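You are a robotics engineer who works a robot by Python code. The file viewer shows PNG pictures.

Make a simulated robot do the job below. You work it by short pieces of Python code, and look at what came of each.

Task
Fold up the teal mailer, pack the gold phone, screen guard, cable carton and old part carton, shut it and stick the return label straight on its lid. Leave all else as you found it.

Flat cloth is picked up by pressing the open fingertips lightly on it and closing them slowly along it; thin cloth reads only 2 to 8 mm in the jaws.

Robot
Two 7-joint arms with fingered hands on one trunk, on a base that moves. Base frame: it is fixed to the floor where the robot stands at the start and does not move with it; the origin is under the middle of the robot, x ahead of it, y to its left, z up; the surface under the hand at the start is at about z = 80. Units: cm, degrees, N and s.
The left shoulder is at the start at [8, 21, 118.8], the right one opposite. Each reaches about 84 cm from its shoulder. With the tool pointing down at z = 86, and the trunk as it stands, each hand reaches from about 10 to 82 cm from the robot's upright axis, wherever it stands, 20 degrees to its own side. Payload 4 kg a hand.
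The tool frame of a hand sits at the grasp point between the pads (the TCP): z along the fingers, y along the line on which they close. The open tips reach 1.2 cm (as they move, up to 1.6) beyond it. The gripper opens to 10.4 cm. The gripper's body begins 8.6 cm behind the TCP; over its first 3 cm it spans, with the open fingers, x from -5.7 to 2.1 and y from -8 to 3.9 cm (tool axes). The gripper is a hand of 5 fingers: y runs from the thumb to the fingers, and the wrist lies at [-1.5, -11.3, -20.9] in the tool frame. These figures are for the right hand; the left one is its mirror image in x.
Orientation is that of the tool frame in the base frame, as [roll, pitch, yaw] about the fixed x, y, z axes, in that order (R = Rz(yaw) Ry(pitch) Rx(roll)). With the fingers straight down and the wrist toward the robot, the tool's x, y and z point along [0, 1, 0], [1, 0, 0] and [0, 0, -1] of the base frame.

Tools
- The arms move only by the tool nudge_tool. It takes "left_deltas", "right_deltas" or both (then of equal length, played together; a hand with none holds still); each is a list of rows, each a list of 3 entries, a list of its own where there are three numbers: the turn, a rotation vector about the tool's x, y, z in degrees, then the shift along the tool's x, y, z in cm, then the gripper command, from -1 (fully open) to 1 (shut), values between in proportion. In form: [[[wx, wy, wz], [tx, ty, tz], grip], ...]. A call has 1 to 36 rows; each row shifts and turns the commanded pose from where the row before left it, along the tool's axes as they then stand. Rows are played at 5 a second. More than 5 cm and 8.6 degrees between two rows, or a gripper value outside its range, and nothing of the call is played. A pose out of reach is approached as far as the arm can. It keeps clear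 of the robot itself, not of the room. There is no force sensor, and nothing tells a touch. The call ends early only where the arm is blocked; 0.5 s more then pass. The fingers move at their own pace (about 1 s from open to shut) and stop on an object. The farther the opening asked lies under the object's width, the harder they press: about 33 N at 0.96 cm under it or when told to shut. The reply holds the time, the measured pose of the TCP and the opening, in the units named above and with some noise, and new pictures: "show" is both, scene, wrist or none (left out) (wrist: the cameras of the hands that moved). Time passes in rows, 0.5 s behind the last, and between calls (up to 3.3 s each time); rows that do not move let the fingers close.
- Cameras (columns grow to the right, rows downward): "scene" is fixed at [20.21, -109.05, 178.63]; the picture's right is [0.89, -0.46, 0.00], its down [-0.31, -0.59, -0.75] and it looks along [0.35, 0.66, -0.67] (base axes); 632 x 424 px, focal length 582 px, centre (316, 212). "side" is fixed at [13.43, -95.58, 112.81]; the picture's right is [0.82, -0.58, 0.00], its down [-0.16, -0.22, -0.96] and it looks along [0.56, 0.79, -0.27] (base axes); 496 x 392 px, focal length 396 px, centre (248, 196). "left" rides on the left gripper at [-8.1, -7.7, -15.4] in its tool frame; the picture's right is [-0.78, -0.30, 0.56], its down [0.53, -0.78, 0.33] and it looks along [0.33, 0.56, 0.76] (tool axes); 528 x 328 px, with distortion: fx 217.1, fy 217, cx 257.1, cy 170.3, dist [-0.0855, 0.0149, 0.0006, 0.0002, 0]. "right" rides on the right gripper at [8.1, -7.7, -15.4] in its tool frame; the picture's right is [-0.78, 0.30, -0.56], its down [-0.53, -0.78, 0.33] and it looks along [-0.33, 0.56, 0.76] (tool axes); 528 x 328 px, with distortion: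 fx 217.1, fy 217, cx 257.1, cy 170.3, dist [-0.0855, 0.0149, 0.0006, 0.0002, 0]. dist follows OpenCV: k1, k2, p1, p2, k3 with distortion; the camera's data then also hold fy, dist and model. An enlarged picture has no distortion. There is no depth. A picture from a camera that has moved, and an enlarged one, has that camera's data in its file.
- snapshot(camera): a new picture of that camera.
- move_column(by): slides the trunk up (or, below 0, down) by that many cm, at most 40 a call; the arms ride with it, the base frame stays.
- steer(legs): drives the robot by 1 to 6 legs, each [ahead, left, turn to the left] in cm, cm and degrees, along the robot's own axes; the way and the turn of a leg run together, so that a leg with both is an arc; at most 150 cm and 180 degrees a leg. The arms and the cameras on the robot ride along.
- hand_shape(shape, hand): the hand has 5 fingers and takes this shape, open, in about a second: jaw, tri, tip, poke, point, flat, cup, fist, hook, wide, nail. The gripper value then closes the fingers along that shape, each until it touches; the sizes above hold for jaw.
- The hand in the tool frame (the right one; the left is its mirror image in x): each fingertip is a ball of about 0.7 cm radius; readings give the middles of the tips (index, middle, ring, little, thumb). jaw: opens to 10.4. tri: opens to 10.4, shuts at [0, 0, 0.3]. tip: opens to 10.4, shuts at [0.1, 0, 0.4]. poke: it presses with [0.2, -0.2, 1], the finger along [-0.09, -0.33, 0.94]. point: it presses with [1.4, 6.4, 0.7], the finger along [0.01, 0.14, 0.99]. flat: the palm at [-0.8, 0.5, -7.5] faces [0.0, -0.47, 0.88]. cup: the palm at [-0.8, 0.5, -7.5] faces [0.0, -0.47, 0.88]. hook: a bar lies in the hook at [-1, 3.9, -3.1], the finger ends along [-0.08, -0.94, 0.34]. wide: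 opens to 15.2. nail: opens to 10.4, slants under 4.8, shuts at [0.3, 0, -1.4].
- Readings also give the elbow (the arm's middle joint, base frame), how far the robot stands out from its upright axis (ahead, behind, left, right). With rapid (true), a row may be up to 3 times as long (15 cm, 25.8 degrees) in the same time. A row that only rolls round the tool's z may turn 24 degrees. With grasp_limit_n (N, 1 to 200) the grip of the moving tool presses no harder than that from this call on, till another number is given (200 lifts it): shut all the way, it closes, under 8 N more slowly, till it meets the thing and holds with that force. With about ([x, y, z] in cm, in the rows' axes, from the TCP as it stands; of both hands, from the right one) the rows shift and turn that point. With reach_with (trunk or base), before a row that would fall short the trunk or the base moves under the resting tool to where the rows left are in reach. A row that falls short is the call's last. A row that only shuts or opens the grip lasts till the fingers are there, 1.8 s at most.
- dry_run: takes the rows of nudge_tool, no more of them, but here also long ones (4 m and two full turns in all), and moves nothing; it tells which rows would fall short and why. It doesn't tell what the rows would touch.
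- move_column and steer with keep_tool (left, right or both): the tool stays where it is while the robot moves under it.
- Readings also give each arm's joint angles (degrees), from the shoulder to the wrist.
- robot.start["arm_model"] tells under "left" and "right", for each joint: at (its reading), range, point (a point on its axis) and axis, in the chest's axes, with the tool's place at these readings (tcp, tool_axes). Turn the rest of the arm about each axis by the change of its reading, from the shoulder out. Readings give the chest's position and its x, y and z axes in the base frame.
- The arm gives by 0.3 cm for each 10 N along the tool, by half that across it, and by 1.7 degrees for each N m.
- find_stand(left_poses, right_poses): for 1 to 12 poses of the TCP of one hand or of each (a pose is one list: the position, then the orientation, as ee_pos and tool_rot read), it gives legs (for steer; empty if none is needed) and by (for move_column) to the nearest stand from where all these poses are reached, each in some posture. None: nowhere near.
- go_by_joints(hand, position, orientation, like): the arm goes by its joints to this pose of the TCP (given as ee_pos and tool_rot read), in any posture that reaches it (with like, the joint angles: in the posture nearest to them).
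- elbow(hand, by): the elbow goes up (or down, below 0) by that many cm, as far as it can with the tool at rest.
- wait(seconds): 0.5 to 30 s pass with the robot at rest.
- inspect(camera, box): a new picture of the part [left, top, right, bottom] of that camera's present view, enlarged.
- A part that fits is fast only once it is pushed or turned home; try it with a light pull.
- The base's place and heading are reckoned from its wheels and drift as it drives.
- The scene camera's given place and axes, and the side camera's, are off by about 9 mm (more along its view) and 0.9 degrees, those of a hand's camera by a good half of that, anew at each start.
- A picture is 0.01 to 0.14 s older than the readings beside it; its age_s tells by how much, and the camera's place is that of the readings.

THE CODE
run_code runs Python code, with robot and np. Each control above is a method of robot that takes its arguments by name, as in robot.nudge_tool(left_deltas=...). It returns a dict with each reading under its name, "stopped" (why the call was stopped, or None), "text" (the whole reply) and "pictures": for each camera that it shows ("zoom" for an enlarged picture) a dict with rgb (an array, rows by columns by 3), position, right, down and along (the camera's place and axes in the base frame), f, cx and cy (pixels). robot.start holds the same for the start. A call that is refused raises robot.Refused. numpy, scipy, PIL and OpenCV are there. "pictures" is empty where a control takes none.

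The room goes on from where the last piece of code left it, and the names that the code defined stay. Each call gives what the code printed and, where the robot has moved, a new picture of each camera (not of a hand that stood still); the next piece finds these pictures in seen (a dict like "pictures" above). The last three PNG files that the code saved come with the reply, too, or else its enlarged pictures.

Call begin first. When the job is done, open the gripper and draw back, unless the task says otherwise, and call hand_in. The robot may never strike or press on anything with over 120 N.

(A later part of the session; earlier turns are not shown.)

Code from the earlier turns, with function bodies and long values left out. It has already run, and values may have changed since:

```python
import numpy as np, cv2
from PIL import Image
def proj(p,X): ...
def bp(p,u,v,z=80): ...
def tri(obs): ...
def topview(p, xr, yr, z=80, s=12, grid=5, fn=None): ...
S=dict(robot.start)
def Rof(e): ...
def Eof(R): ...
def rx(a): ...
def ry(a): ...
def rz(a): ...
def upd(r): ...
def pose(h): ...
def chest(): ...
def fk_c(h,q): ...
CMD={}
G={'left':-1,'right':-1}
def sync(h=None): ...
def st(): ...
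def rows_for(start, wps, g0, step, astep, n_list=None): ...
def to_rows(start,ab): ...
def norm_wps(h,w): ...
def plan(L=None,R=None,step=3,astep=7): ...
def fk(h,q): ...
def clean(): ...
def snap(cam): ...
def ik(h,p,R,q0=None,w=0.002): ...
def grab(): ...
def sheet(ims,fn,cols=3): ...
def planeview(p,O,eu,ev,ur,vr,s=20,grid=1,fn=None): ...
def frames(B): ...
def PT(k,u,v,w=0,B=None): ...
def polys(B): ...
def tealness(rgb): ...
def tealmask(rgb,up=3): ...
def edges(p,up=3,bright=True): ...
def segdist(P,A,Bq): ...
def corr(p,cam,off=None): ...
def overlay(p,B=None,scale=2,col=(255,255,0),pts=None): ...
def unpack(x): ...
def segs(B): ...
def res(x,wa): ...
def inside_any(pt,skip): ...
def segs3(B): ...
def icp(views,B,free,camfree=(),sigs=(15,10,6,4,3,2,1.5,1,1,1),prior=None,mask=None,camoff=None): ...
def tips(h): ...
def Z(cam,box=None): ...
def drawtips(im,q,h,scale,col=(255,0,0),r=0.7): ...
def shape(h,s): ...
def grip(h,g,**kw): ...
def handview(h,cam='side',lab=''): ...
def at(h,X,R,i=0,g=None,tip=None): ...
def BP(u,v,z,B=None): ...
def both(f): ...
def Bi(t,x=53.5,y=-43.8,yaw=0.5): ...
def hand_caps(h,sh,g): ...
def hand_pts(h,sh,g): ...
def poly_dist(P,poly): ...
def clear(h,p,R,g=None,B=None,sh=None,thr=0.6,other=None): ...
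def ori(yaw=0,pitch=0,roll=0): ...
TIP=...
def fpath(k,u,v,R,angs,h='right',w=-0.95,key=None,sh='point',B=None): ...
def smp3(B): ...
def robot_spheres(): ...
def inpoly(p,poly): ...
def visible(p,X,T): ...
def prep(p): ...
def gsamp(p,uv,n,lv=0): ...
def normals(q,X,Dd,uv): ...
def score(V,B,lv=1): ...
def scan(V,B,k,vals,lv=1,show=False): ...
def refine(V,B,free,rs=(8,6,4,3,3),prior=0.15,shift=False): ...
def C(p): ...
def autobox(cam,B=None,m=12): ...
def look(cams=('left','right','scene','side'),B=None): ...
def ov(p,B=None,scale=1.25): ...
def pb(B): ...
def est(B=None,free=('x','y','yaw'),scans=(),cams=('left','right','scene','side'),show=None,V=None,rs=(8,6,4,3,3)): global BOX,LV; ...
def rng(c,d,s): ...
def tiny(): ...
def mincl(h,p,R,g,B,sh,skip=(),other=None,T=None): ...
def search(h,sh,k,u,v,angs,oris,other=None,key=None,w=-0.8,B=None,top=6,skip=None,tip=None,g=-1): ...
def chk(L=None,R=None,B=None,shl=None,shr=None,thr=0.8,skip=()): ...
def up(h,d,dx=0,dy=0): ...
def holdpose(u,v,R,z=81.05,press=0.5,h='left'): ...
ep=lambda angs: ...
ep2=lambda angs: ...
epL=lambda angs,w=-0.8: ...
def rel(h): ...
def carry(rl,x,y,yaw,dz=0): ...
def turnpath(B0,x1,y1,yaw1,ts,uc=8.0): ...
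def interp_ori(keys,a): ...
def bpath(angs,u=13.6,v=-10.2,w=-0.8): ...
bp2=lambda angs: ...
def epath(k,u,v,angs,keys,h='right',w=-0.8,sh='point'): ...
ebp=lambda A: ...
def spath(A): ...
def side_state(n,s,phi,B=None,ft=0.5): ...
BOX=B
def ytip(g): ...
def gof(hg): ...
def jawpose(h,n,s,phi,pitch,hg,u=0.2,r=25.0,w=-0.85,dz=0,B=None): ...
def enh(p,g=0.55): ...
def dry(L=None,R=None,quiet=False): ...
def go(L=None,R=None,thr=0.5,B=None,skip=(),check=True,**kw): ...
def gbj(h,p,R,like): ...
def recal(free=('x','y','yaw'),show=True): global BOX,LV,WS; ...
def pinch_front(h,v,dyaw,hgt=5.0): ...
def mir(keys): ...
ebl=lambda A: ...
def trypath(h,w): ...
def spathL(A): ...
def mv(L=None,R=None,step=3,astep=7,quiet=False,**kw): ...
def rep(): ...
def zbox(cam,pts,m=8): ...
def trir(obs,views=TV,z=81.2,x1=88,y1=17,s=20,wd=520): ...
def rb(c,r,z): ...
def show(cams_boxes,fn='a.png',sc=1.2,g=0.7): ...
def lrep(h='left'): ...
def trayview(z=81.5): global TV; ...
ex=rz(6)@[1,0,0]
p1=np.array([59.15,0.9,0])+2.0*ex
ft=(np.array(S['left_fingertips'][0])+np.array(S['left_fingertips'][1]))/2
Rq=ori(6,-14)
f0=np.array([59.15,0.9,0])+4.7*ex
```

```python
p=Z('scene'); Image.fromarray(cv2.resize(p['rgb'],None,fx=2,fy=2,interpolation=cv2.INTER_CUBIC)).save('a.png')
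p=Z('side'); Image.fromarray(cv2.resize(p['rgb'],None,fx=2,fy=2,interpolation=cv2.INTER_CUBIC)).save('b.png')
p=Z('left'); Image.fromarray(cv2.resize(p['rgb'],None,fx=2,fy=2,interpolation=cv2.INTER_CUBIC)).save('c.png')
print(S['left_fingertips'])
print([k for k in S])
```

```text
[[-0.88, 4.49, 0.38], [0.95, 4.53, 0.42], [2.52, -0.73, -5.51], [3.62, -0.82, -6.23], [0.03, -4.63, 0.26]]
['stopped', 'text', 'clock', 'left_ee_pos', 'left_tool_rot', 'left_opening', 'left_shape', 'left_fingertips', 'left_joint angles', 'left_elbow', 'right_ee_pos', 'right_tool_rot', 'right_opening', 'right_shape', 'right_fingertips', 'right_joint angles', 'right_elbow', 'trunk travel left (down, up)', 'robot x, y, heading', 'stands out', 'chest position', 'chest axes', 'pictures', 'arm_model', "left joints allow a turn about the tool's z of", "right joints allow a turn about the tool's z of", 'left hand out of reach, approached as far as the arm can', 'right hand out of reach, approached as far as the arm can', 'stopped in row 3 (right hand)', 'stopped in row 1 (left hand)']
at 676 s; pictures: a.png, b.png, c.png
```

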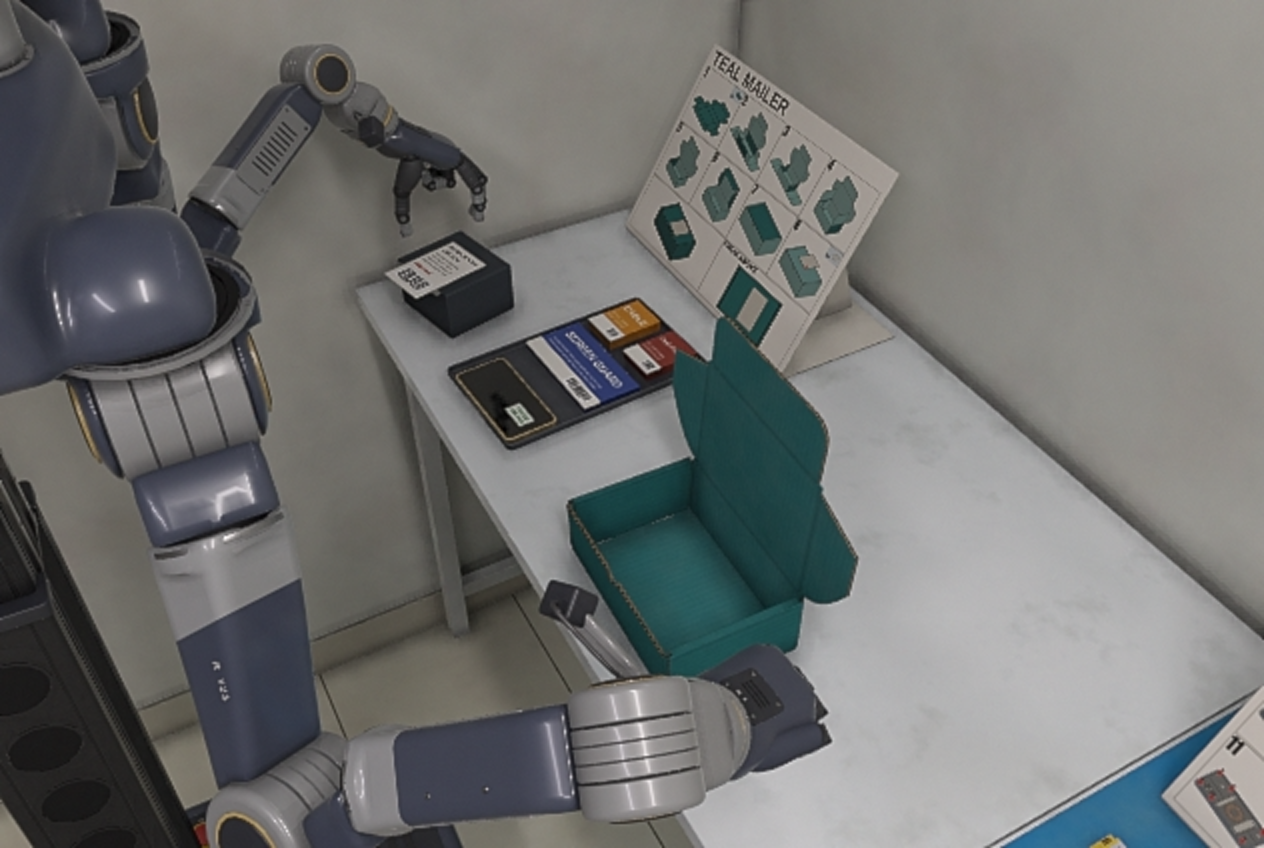

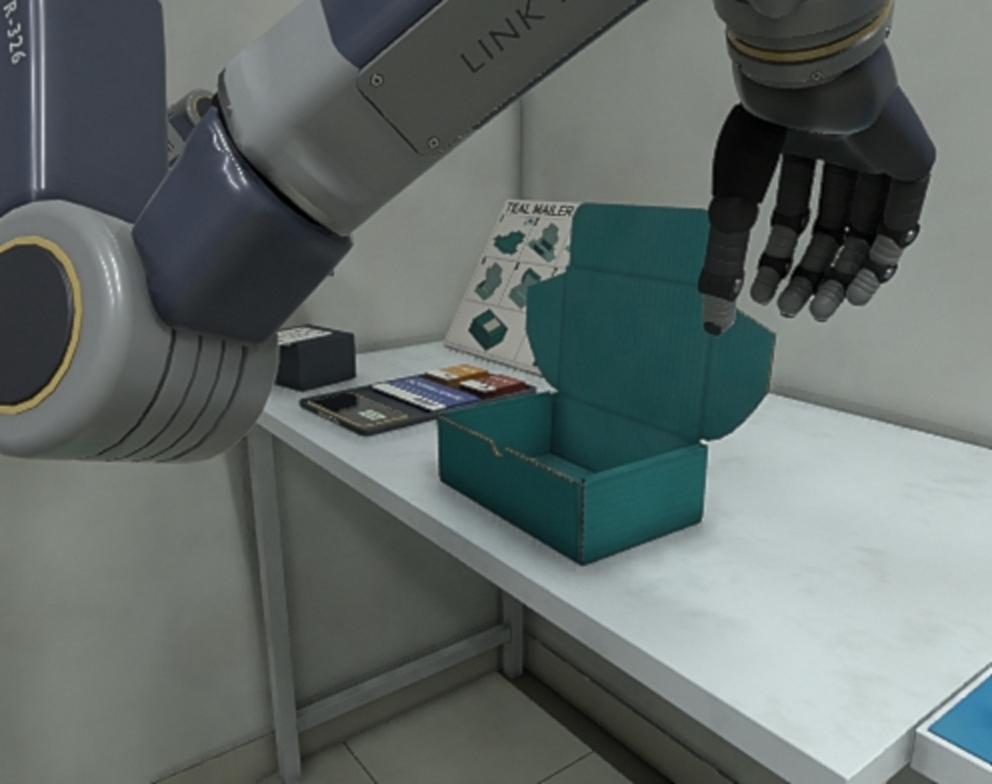

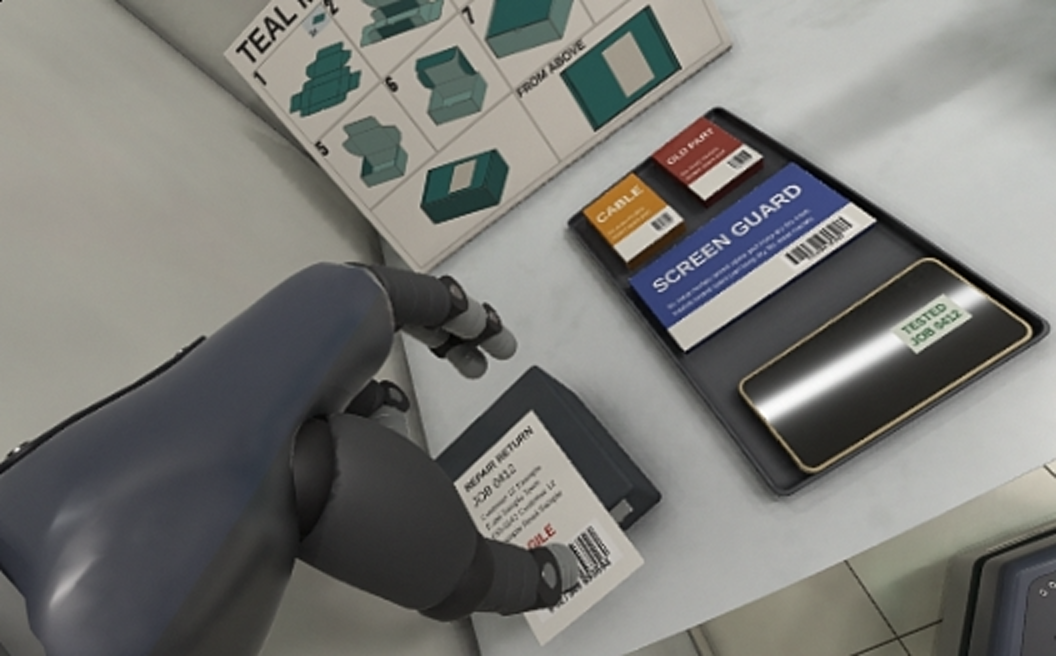

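```python
Rp=ori(5.8,10,0)
eu=np.array([np.cos(np.radians(5.8)),np.sin(np.radians(5.8)),0]); ev=np.array([-eu[1],eu[0],0])
PH=np.array([56.3,0.55,0.]); E0=PH-3.525*eu
g=G['left']
def th(s,z): 
    X=E0+s*eu; X[2]=z
    return at('left',X,Rp,i=4,g=g)
w=[(np.array([55,6,95.]),Rp,g),th(-1.6,86),th(-1.6,82.1)]
go(L=w,step=2.5)
print(tips('left').round(2))
show([('scene',[200,160,300,240]),('left',zbox if False else None)]) if False else None
pts=[[50,-8,81],[50,9,81],[62,9,82],[62,-8,82]]
sheet([enh(zbox('side',pts),0.7),enh(zbox('scene',pts),0.7)],'a.png',2)
```

```text
left clear
left tri [55.79  0.42 83.2 ] [170.3  -0.2  96. ] op 7.68 err [ 0.09 -0.04  0.04] [0.2 0.3 0.2] q [ 69 -20 -43  99   8 -41 -31] elb [ 13 -14 103]
right jaw [ 48.21 -68.12 105.97] [174.9 -15.  101.4] op 4.04 err [ 0.21 -0.12 -0.03] [0.  0.1 0.1] q [  89   36  -35   97   68 -103  -31] elb [ 18 -62 106]
[[60.46 -0.04 83.6 ]
 [60.2   1.84 83.55]
 [53.89  2.74 88.52]
 [53.57  3.81 89.22]
 [51.29 -0.02 82.16]]
at 679 s; pictures: scene, left, side, a.png
```

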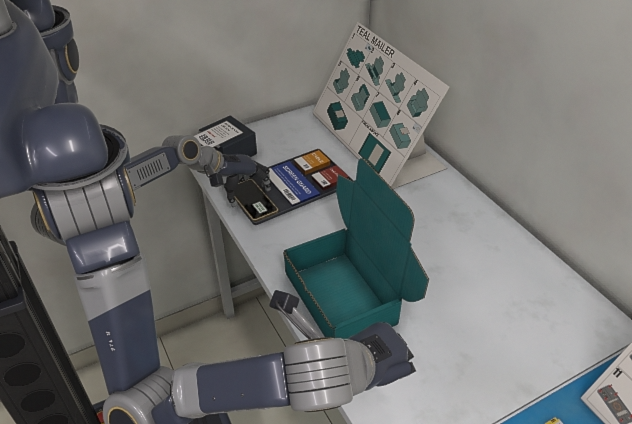

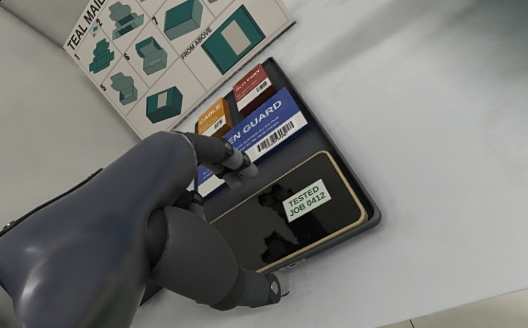

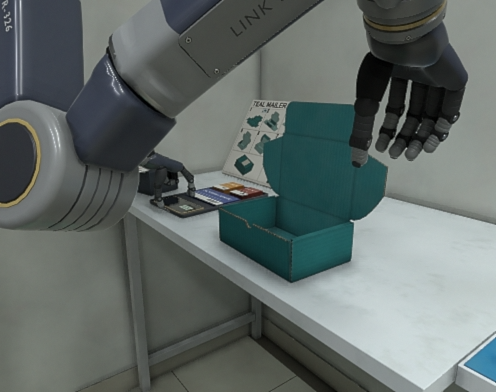

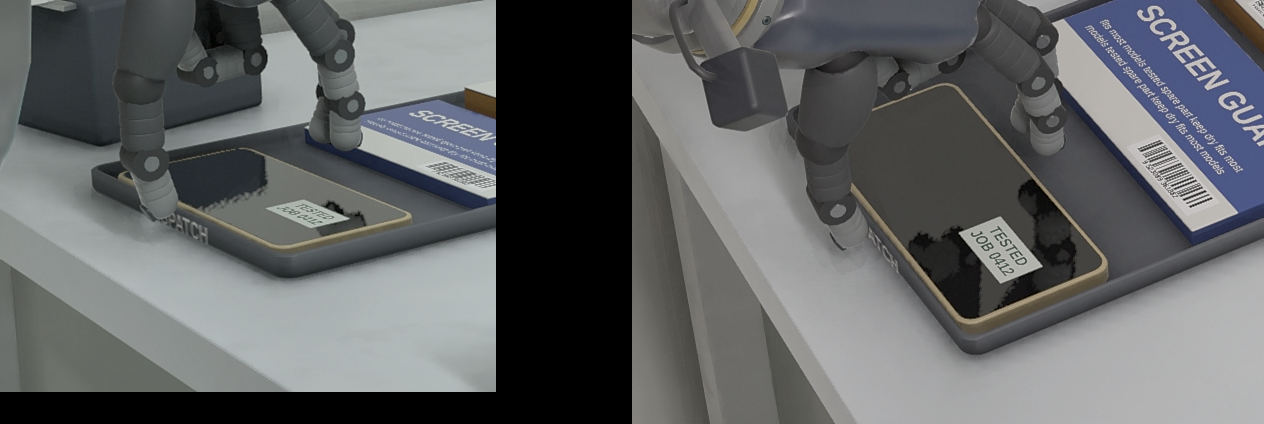

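```python
go(L=[th(-1.6,81.99)],step=0.3,quiet=True,check=False); print(tips('left')[4].round(2))
for s in (-0.8,-0.3,0.1,0.5):
    mv(L=[th(s,81.99)],step=0.25,quiet=True); print(s,tips('left')[4].round(2),S['left_fingertips'][4])
sheet([enh(zbox('side',pts),0.7),enh(zbox('scene',pts),0.7)],'a.png',2)
```

```text
[51.28 -0.02 82.15]
-0.8 [52.12  0.   81.96] [0.03, -4.63, 0.26]
-0.3 [52.68  0.15 81.95] [0.03, -4.63, 0.26]
0.1 [52.98  0.12 82.  ] [0.03, -4.63, 0.26]
0.5 [53.5   0.05 82.06] [0.03, -4.63, 0.26]
at 683 s; pictures: scene, left, side, a.png
```

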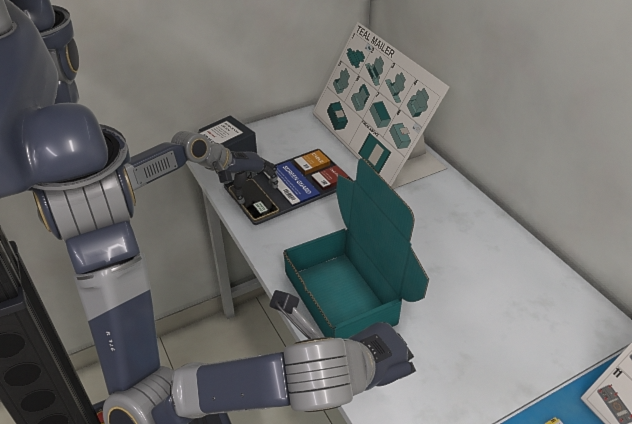

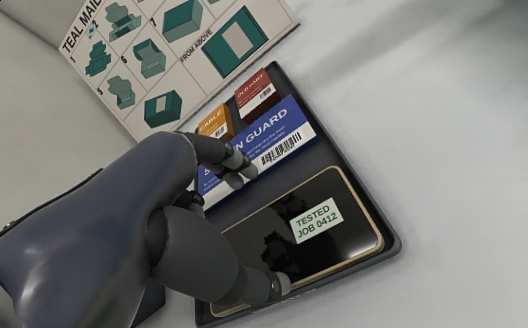

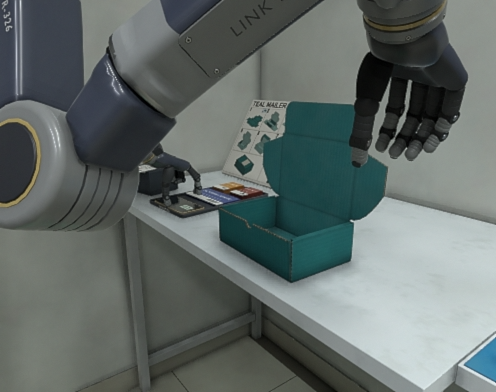

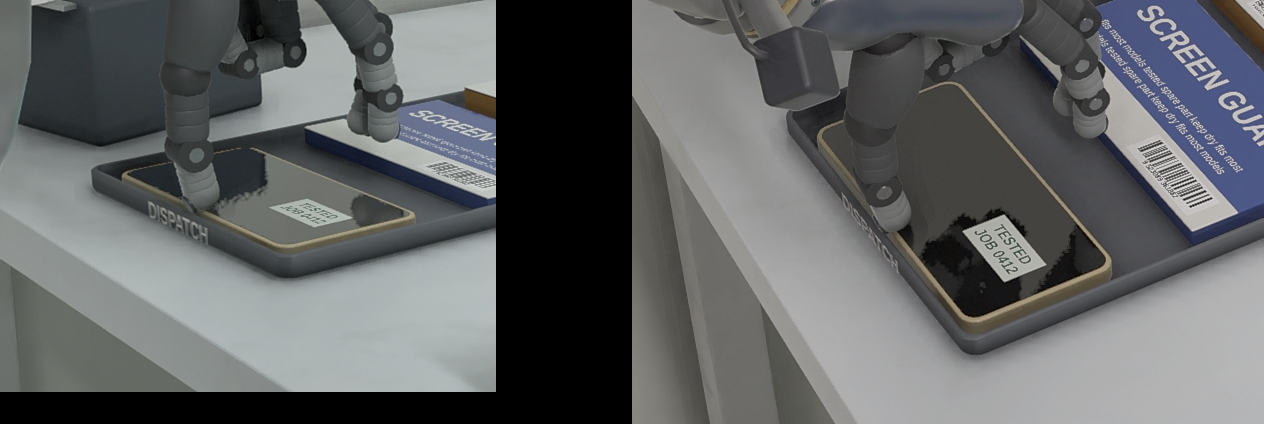

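```python
for s,z in ((0.65,81.8),(0.8,81.6)):
    mv(L=[th(s,z)],step=0.15,quiet=True); print(s,tips('left')[4].round(2),S['left_fingertips'][4])
sheet([enh(zbox('side',pts),0.7),enh(zbox('scene',pts),0.7)],'a.png',2)
```

```text
0.65 [53.43  0.14 81.87] [0.01, -4.84, 0.34]
0.8 [53.95  0.24 81.93] [0.03, -4.58, 0.37]
at 685 s; pictures: scene, left, side, a.png
```

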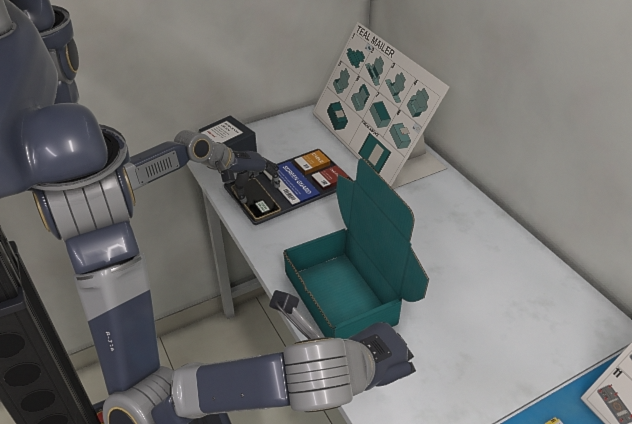

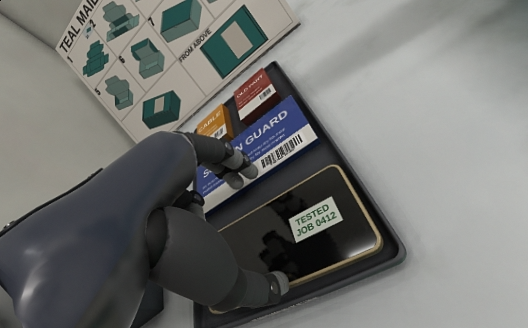

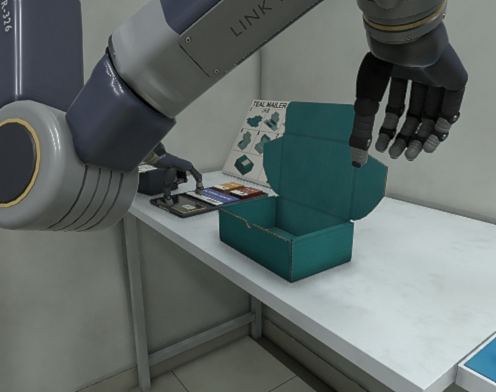

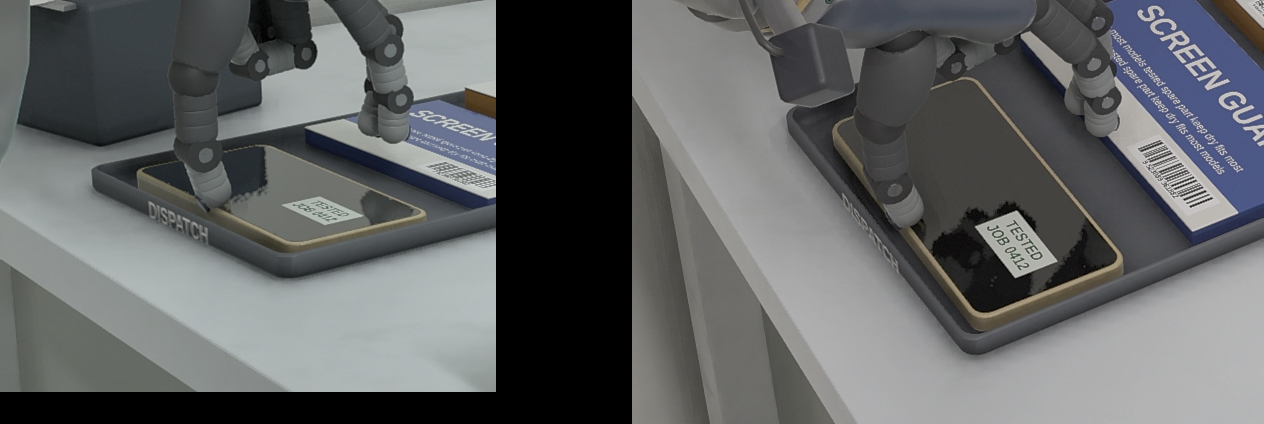

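```python
for s,z in ((0.7,82.3),(0.7,81.8),(0.75,81.5),(0.9,81.35),(1.2,81.35)):
    mv(L=[th(s,z)],step=0.2,quiet=True); print(s,z,tips('left')[4].round(2),S['left_fingertips'][4])
sheet([enh(zbox('side',pts),0.7),enh(zbox('scene',pts),0.7)],'a.png',2)
```

```text
0.7 82.3 [53.69  0.16 82.31] [0.03, -4.58, 0.37]
0.7 81.8 [53.71  0.14 81.88] [0.03, -4.58, 0.37]
0.75 81.5 [53.56  0.19 81.84] [0.03, -4.58, 0.37]
0.9 81.35 [53.63  0.09 81.81] [-0.05, -4.79, 0.28]
1.2 81.35 [54.11  0.28 81.99] [-0.01, -4.66, 0.22]
at 690 s; pictures: scene, side, a.png
```

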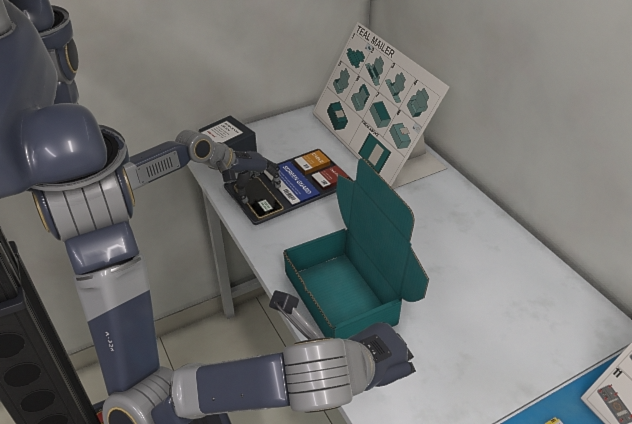

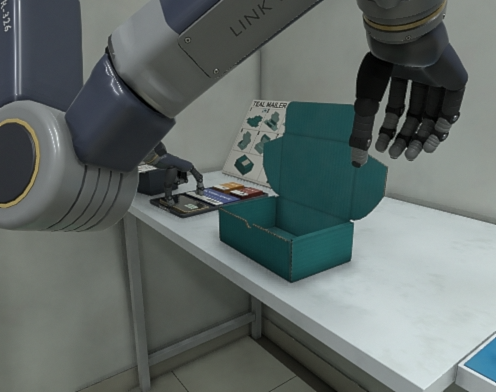

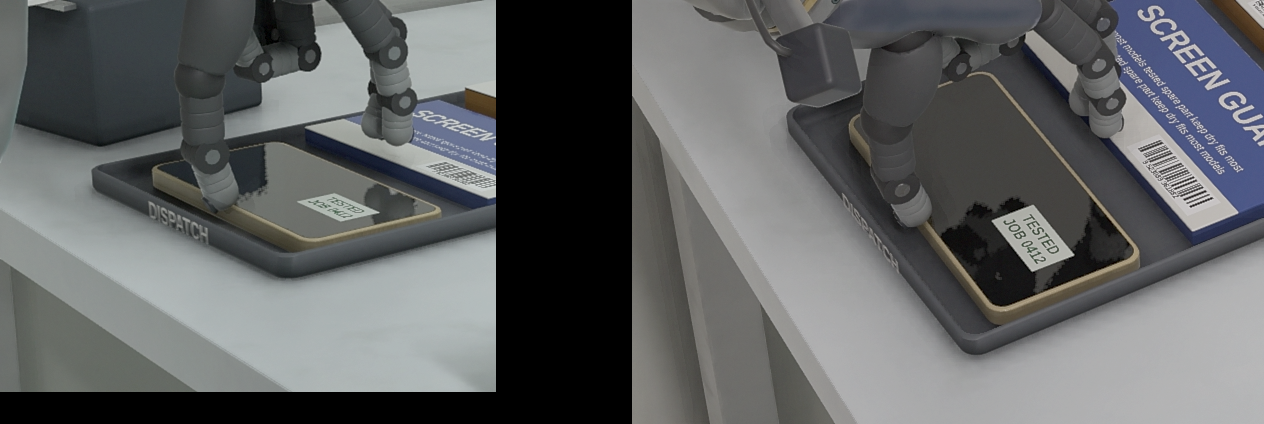

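```python
T=tips('left')[4]; print(T, pose('left')[0]-CMD['left'][0])
q=[T+[-2,-1,-2],T+[2,1,2.5]]
ps=[zbox(c,q) for c in ('side','scene','left')]
ims=[]
for p in ps:
    im=enh(p,0.7).copy(); u=proj(p,T); cv2.circle(im,(int(u[0]),int(u[1])),2,(255,0,0),-1); ims.append(im)
sheet(ims,'a.png',3)
```

```text
[54.11  0.28 81.99] [ 0.02 -0.07  0.48]
at 690 s; pictures: a.png
```

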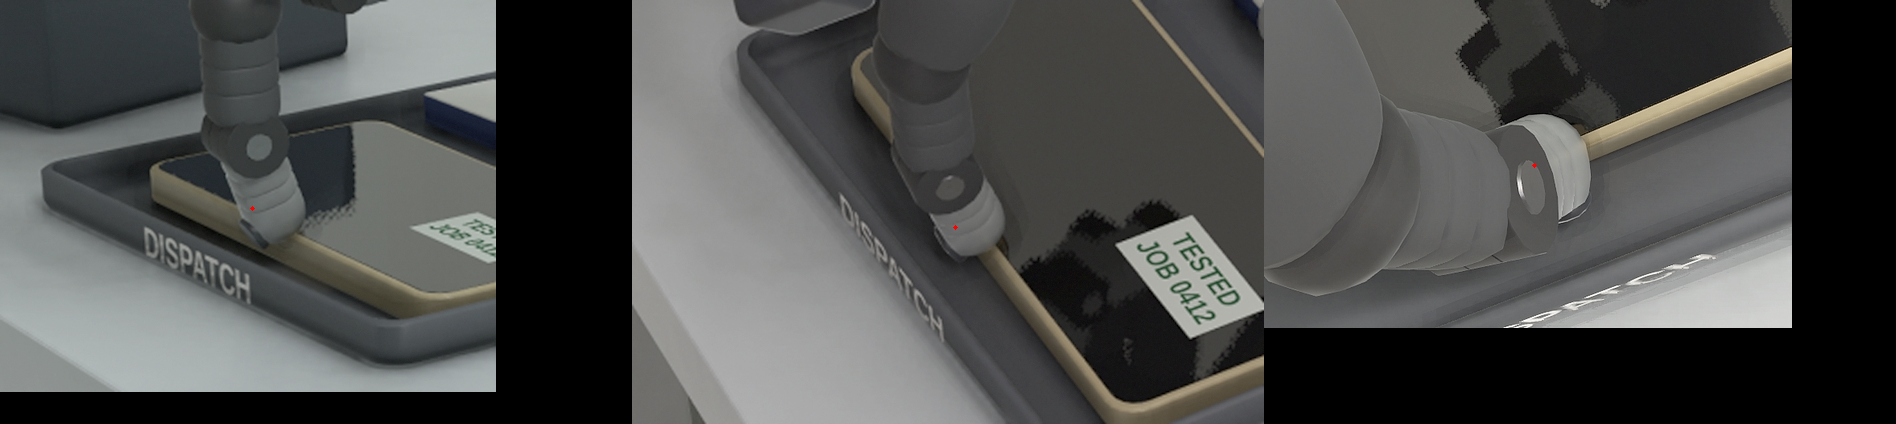

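```python
go(L=[up('left',1.0,-0.1),up('left',6,-0.3),(np.array([56,18,98.]),ori(0,0,-5),g)],step=2.5,check=False)
trayview()
```

```text
left tri [56.36 18.02 98.05] [-179.9    4.8   90. ] op 7.74 err [0.36 0.02 0.05] [ 0.2  0.1 -0. ] q [ 78  29 -45  97  42 -84 -21] elb [ 20   9 104]
right jaw [ 48.2  -68.1  105.98] [174.9 -15.  101.4] op 4.04 err [ 0.2  -0.1  -0.02] [0.  0.1 0.1] q [  89   36  -35   97   68 -103  -31] elb [ 18 -62 106]
at 693 s; pictures: scene, left, side, a.png
```

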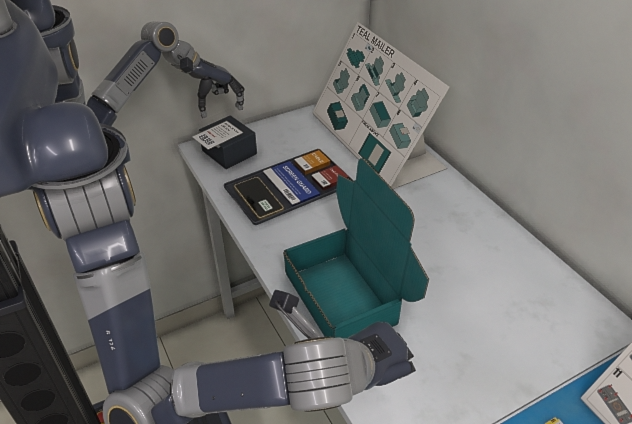

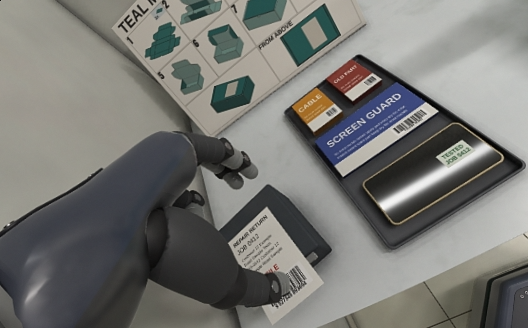

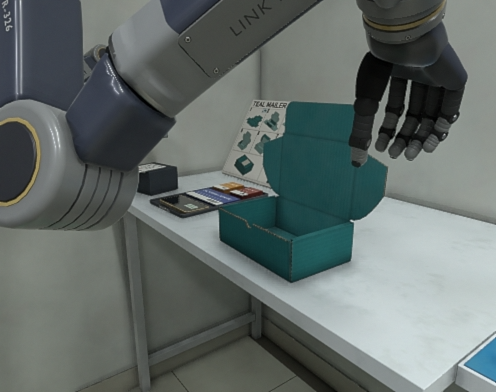

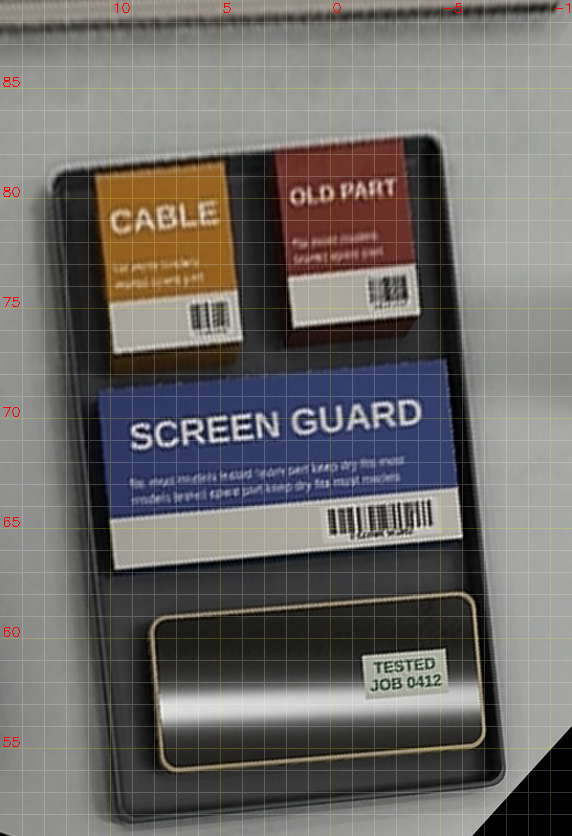

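```python
yawP=4.9; Rg=ori(yawP,0.9,0); PH=np.array([58.0,0.6,0])
eu=np.array([np.cos(np.radians(yawP)),np.sin(np.radians(yawP)),0]); ev=np.array([-eu[1],eu[0],0])
g=gof(4.6)
def P_(z,du=0.1,dv=0): 
    X=PH+du*eu+dv*ev; X[2]=z; return (X,Rg,g)
go(L=[(np.array([57,5,95.]),Rg,g),P_(86),P_(83.2)],step=2.5,quiet=True)
print(tips('left')[[0,1,4]].round(2))
for z in (82.5,82.0,81.7,81.5):
    mv(L=[P_(z)],step=0.25,quiet=True); print(z,(pose('left')[0]-CMD['left'][0]).round(2),tips('left')[[0,1,4]].round(2).tolist(),np.array(S['left_fingertips'])[[0,1,4]].tolist())
sheet([enh(zbox('side',pts),0.7),enh(zbox('scene',pts),0.7)],'a.png',2)
```

```text
left clear
[[63.18  0.17 82.84]
 [62.95  2.05 82.8 ]
 [53.84  0.25 82.81]]
82.5 [ 0.23 -0.07  0.21] [[63.0, 0.01, 82.4], [62.76, 1.89, 82.36], [53.66, 0.07, 82.37]] [[-0.94, 4.6, 0.38], [0.95, 4.53, 0.42], [-0.05, -4.7, 0.27]]
82.0 [0.33 0.04 0.17] [[63.1, 0.12, 81.86], [62.86, 2.0, 81.82], [53.76, 0.18, 81.83]] [[-0.94, 4.6, 0.38], [0.95, 4.53, 0.42], [-0.05, -4.7, 0.27]]
81.7 [0.39 0.03 0.18] [[63.16, 0.11, 81.58], [62.92, 1.99, 81.54], [53.82, 0.17, 81.53]] [[-0.94, 4.6, 0.38], [0.95, 4.53, 0.42], [-0.05, -4.7, 0.27]]
81.5 [ 0.39 -0.07  0.03] [[63.16, 0.01, 81.22], [62.92, 1.89, 81.18], [53.82, 0.07, 81.19]] [[-0.94, 4.6, 0.38], [0.95, 4.53, 0.42], [-0.05, -4.7, 0.27]]
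at 699 s; pictures: scene, left, side, a.png
```

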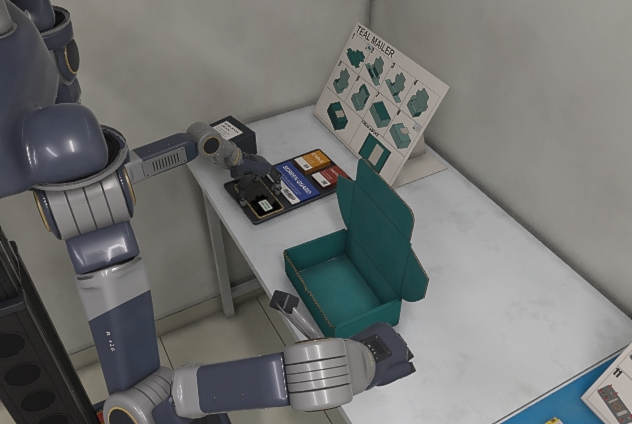

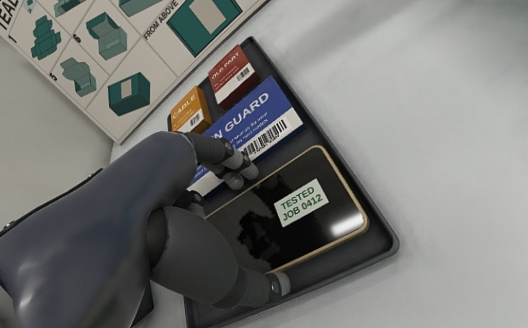

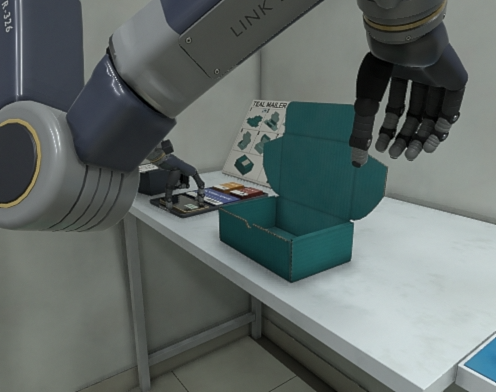

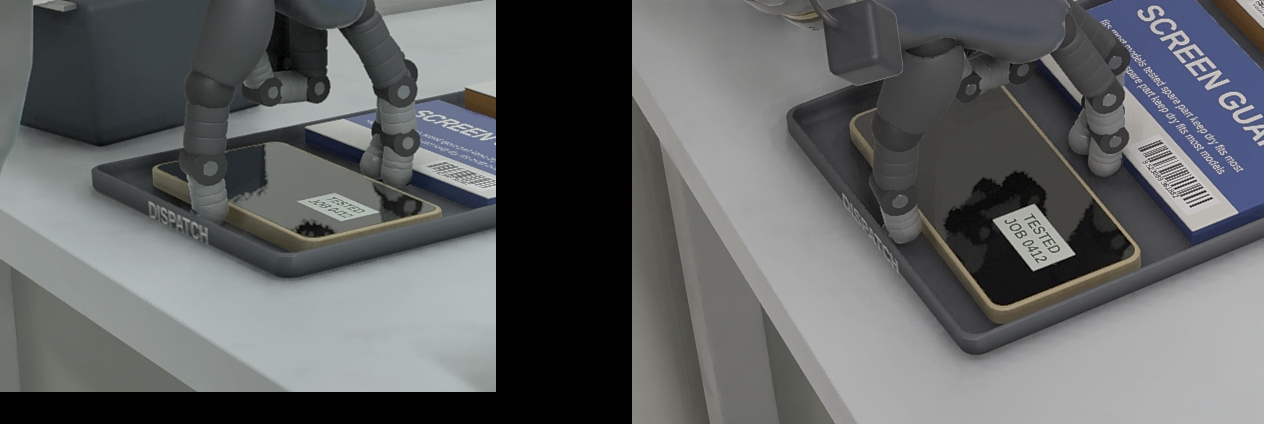

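```python
def rp(): 
    print((pose('left')[0]-CMD['left'][0]).round(2),tips('left')[[0,1,4]].round(2).tolist(),np.array(S['left_fingertips'])[[0,1,4]].tolist(),'op',S['left_opening'])
for z in (81.5,81.35,81.2):
    mv(L=[P_(z,-0.15)],step=0.15,quiet=True); rp()
grip('left',1,grasp_limit_n=7); rp()
sheet([enh(zbox('side',pts),0.7),enh(zbox('scene',pts),0.7)],'a.png',2)
```

```text
[0.48 0.07 0.11] [[63.0, 0.13, 81.31], [62.76, 2.01, 81.27], [53.71, 0.3, 81.25]] [[-0.94, 4.6, 0.38], [0.95, 4.53, 0.42], [0.05, -4.64, 0.28]] op 7.75
[ 0.34 -0.09  0.15] [[62.86, -0.03, 81.18], [62.62, 1.85, 81.14], [53.57, 0.14, 81.16]] [[-0.94, 4.6, 0.38], [0.95, 4.53, 0.42], [0.05, -4.64, 0.28]] op 7.55
[ 0.44 -0.08  0.27] [[62.96, -0.02, 81.15], [62.72, 1.86, 81.11], [53.63, 0.15, 81.16]] [[-0.94, 4.6, 0.38], [0.95, 4.53, 0.42], [0.06, -4.68, 0.24]] op 7.79
[ 0.31 -0.06  0.36] [[62.05, -0.05, 81.2], [62.1, 1.76, 81.21], [53.56, 0.12, 81.21]] [[-0.92, 3.82, 0.41], [0.88, 4.03, 0.41], [-0.01, -4.62, 0.29]] op 6.87
at 701 s; pictures: scene, left, side, a.png
```

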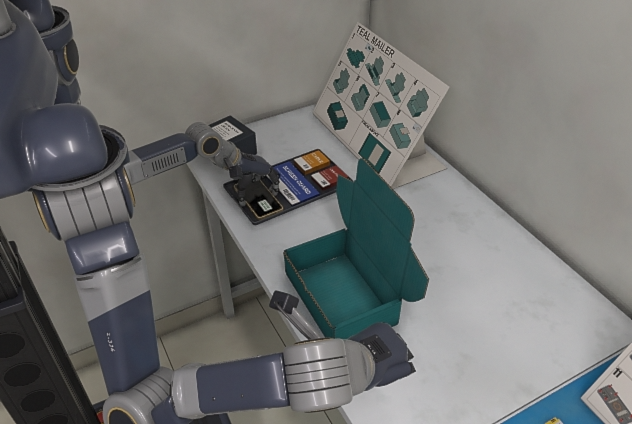

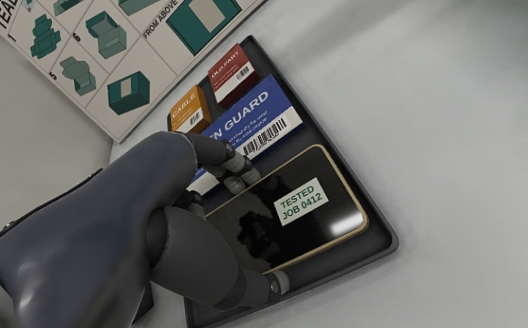

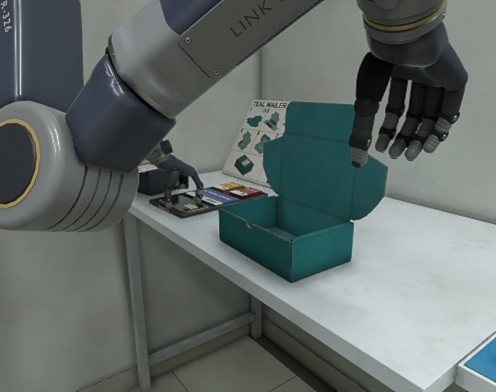

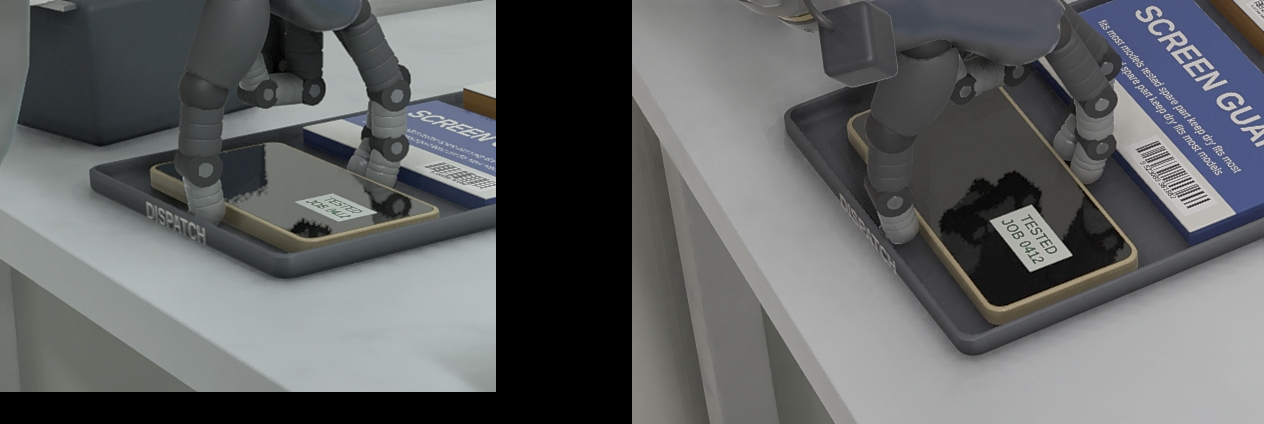

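```python
g=1
mv(L=[P_(81.5,-0.1)],step=0.15,quiet=True,grasp_limit_n=10); rp()
mv(L=[P_(82.5,-0.1)],step=0.3,quiet=True); rp()
for k in range(3):
    upd(robot.wait(seconds=1)); rp()
sheet([enh(zbox('side',pts),0.7),enh(zbox('scene',pts),0.7)],'a.png',2)
```

```text
[ 0.12 -0.05  0.04] [[61.83, 0.04, 81.23], [61.65, 1.78, 81.18], [53.59, 0.18, 81.3]] [[-0.84, 3.75, 0.36], [0.91, 3.72, 0.41], [0.04, -4.45, 0.18]] op 6.61
[0.19 0.07 0.18] [[61.91, 0.16, 82.38], [61.72, 1.9, 82.34], [53.66, 0.31, 82.42]] [[-0.84, 3.75, 0.36], [0.91, 3.72, 0.41], [0.04, -4.45, 0.18]] op 6.62
[0.18 0.07 0.15] [[61.89, 0.16, 82.35], [61.71, 1.9, 82.3], [53.65, 0.3, 82.4]] [[-0.84, 3.75, 0.36], [0.91, 3.72, 0.41], [0.04, -4.45, 0.18]] op 6.62
[0.18 0.07 0.15] [[61.89, 0.16, 82.35], [61.71, 1.9, 82.3], [53.77, 0.25, 82.26]] [[-0.84, 3.75, 0.36], [0.91, 3.72, 0.41], [-0.03, -4.34, 0.32]] op 6.61
[0.18 0.07 0.15] [[61.89, 0.16, 82.35], [61.71, 1.9, 82.3], [53.77, 0.25, 82.26]] [[-0.84, 3.75, 0.36], [0.91, 3.72, 0.41], [-0.03, -4.34, 0.32]] op 6.61
at 707 s; pictures: scene, left, side, a.png
```

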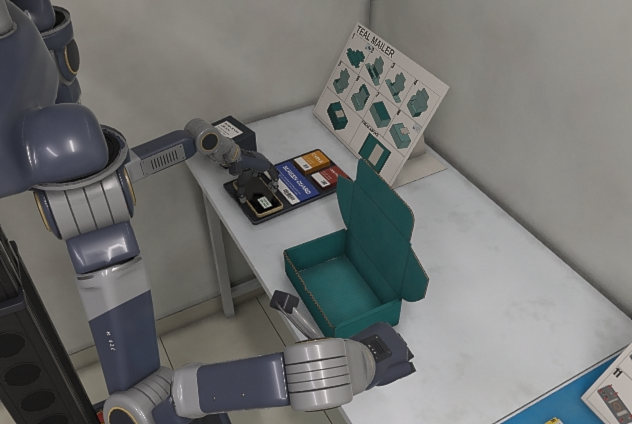

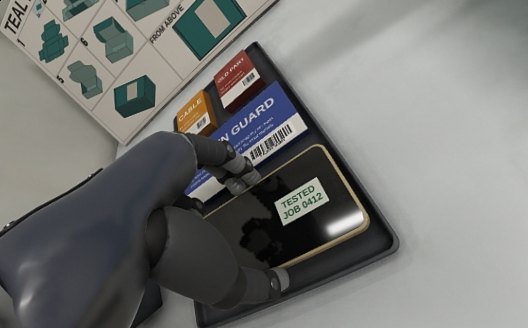

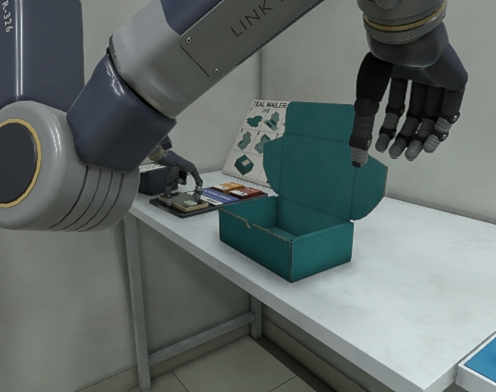

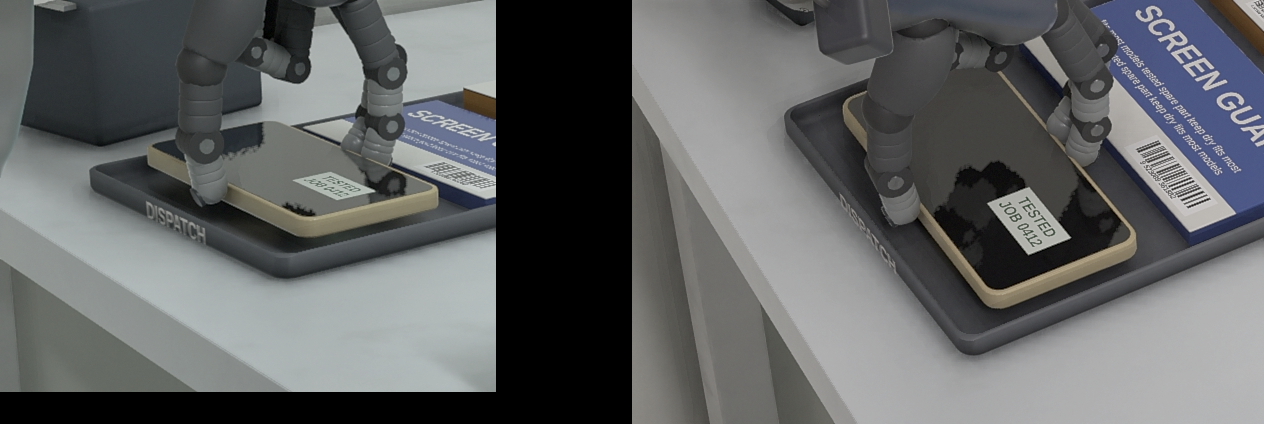

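```python
ims=[]
for i in (4,0):
    T=tips('left')[i]
    q=[T+[-1.5,-1,-1.5],T+[1.5,1,1.5]]
    for c in ('side','scene','left'):
        p=zbox(c,q); im=enh(p,0.7).copy(); u=proj(p,T); cv2.circle(im,(int(u[0]),int(u[1])),2,(255,0,0),-1); ims.append(im)
sheet(ims,'a.png',3); rp()
```

```text
[0.18 0.07 0.15] [[61.89, 0.16, 82.35], [61.71, 1.9, 82.3], [53.77, 0.25, 82.26]] [[-0.84, 3.75, 0.36], [0.91, 3.72, 0.41], [-0.03, -4.34, 0.32]] op 6.61
at 707 s; pictures: a.png
```

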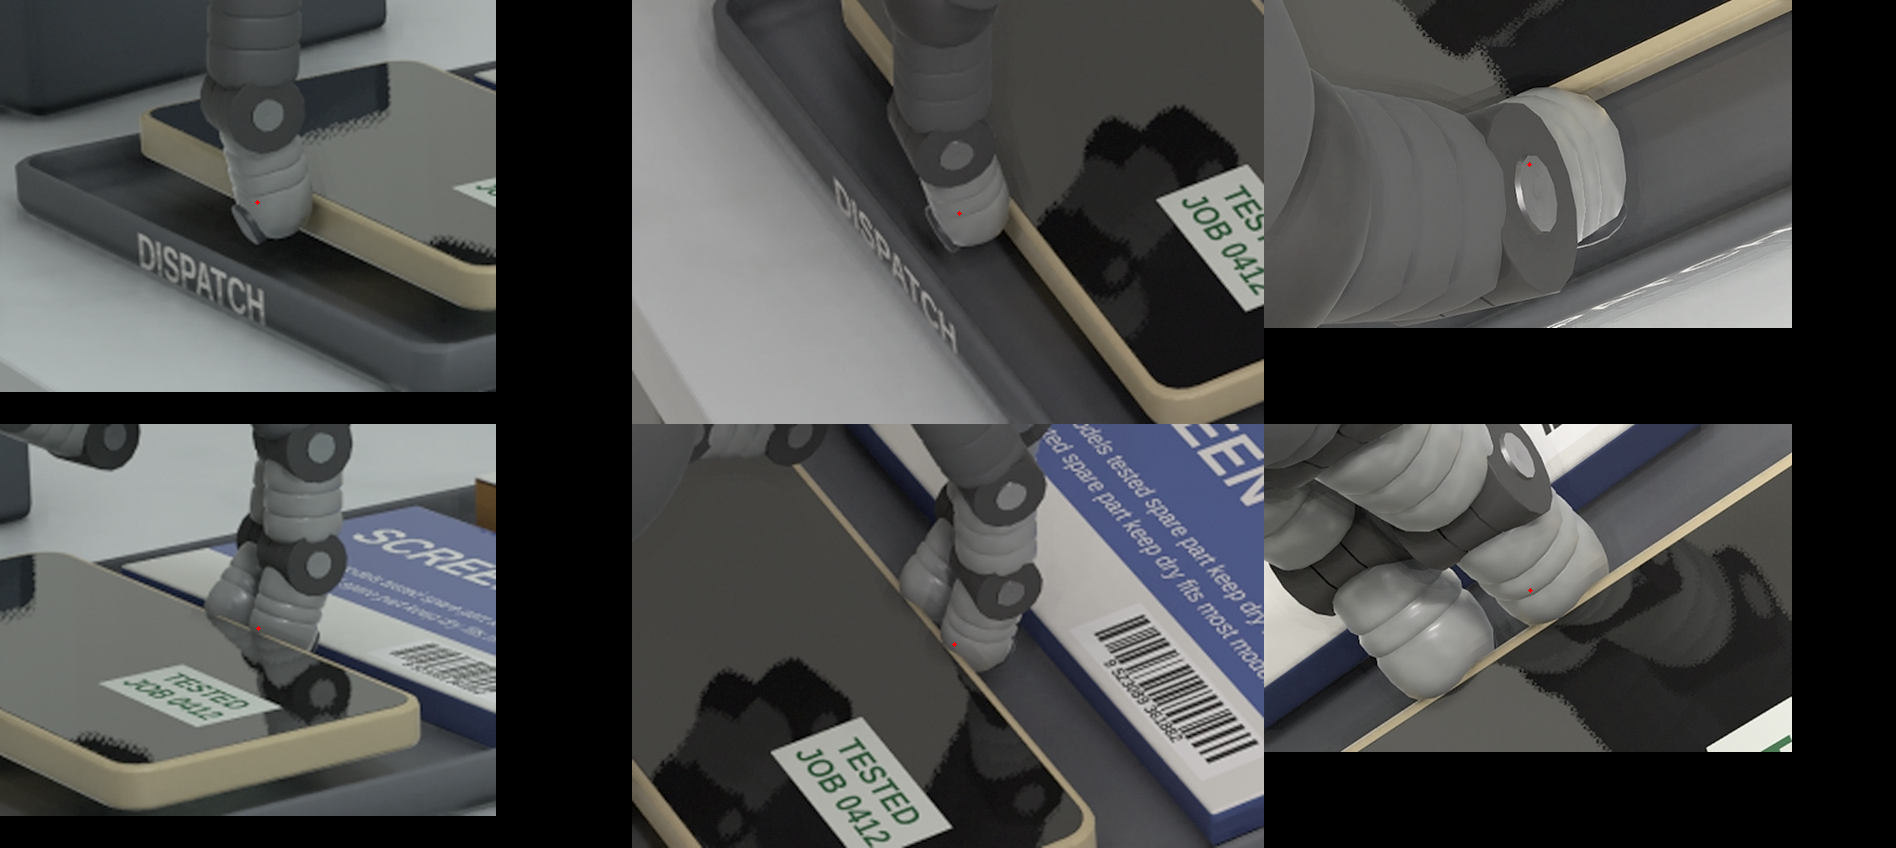

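```python
BX=[250,130,390,290]
a0=Z('left',BX)
mv(L=[P_(83.3,-0.1),P_(82.4,-0.1),P_(83.3,-0.1),P_(82.4,-0.1),P_(82.5,-0.1,1.0),P_(82.5,-0.1,-0.3),P_(82.5,-0.1,1.0),P_(82.5,-0.1,0)],step=1.0,quiet=True); rp()
upd(robot.wait(seconds=5)); rp()
a1=Z('left',BX)
A=enh(a0,0.7);B_=enh(a1,0.7)
d=np.stack([A[...,0],B_[...,0],B_[...,0]],-1)
sheet([A,B_,d],'a.png',3)
```

```text
[0.23 0.08 0.13] [[61.95, 0.17, 82.33], [61.76, 1.91, 82.29], [53.71, 0.28, 82.29]] [[-0.84, 3.75, 0.36], [0.91, 3.72, 0.41], [0.0, -4.44, 0.26]] op 6.62
[0.19 0.08 0.04] [[61.91, 0.17, 82.24], [61.72, 1.91, 82.2], [53.67, 0.28, 82.2]] [[-0.84, 3.75, 0.36], [0.91, 3.72, 0.41], [0.0, -4.44, 0.26]] op 6.61
at 714 s; pictures: scene, side, a.png
```

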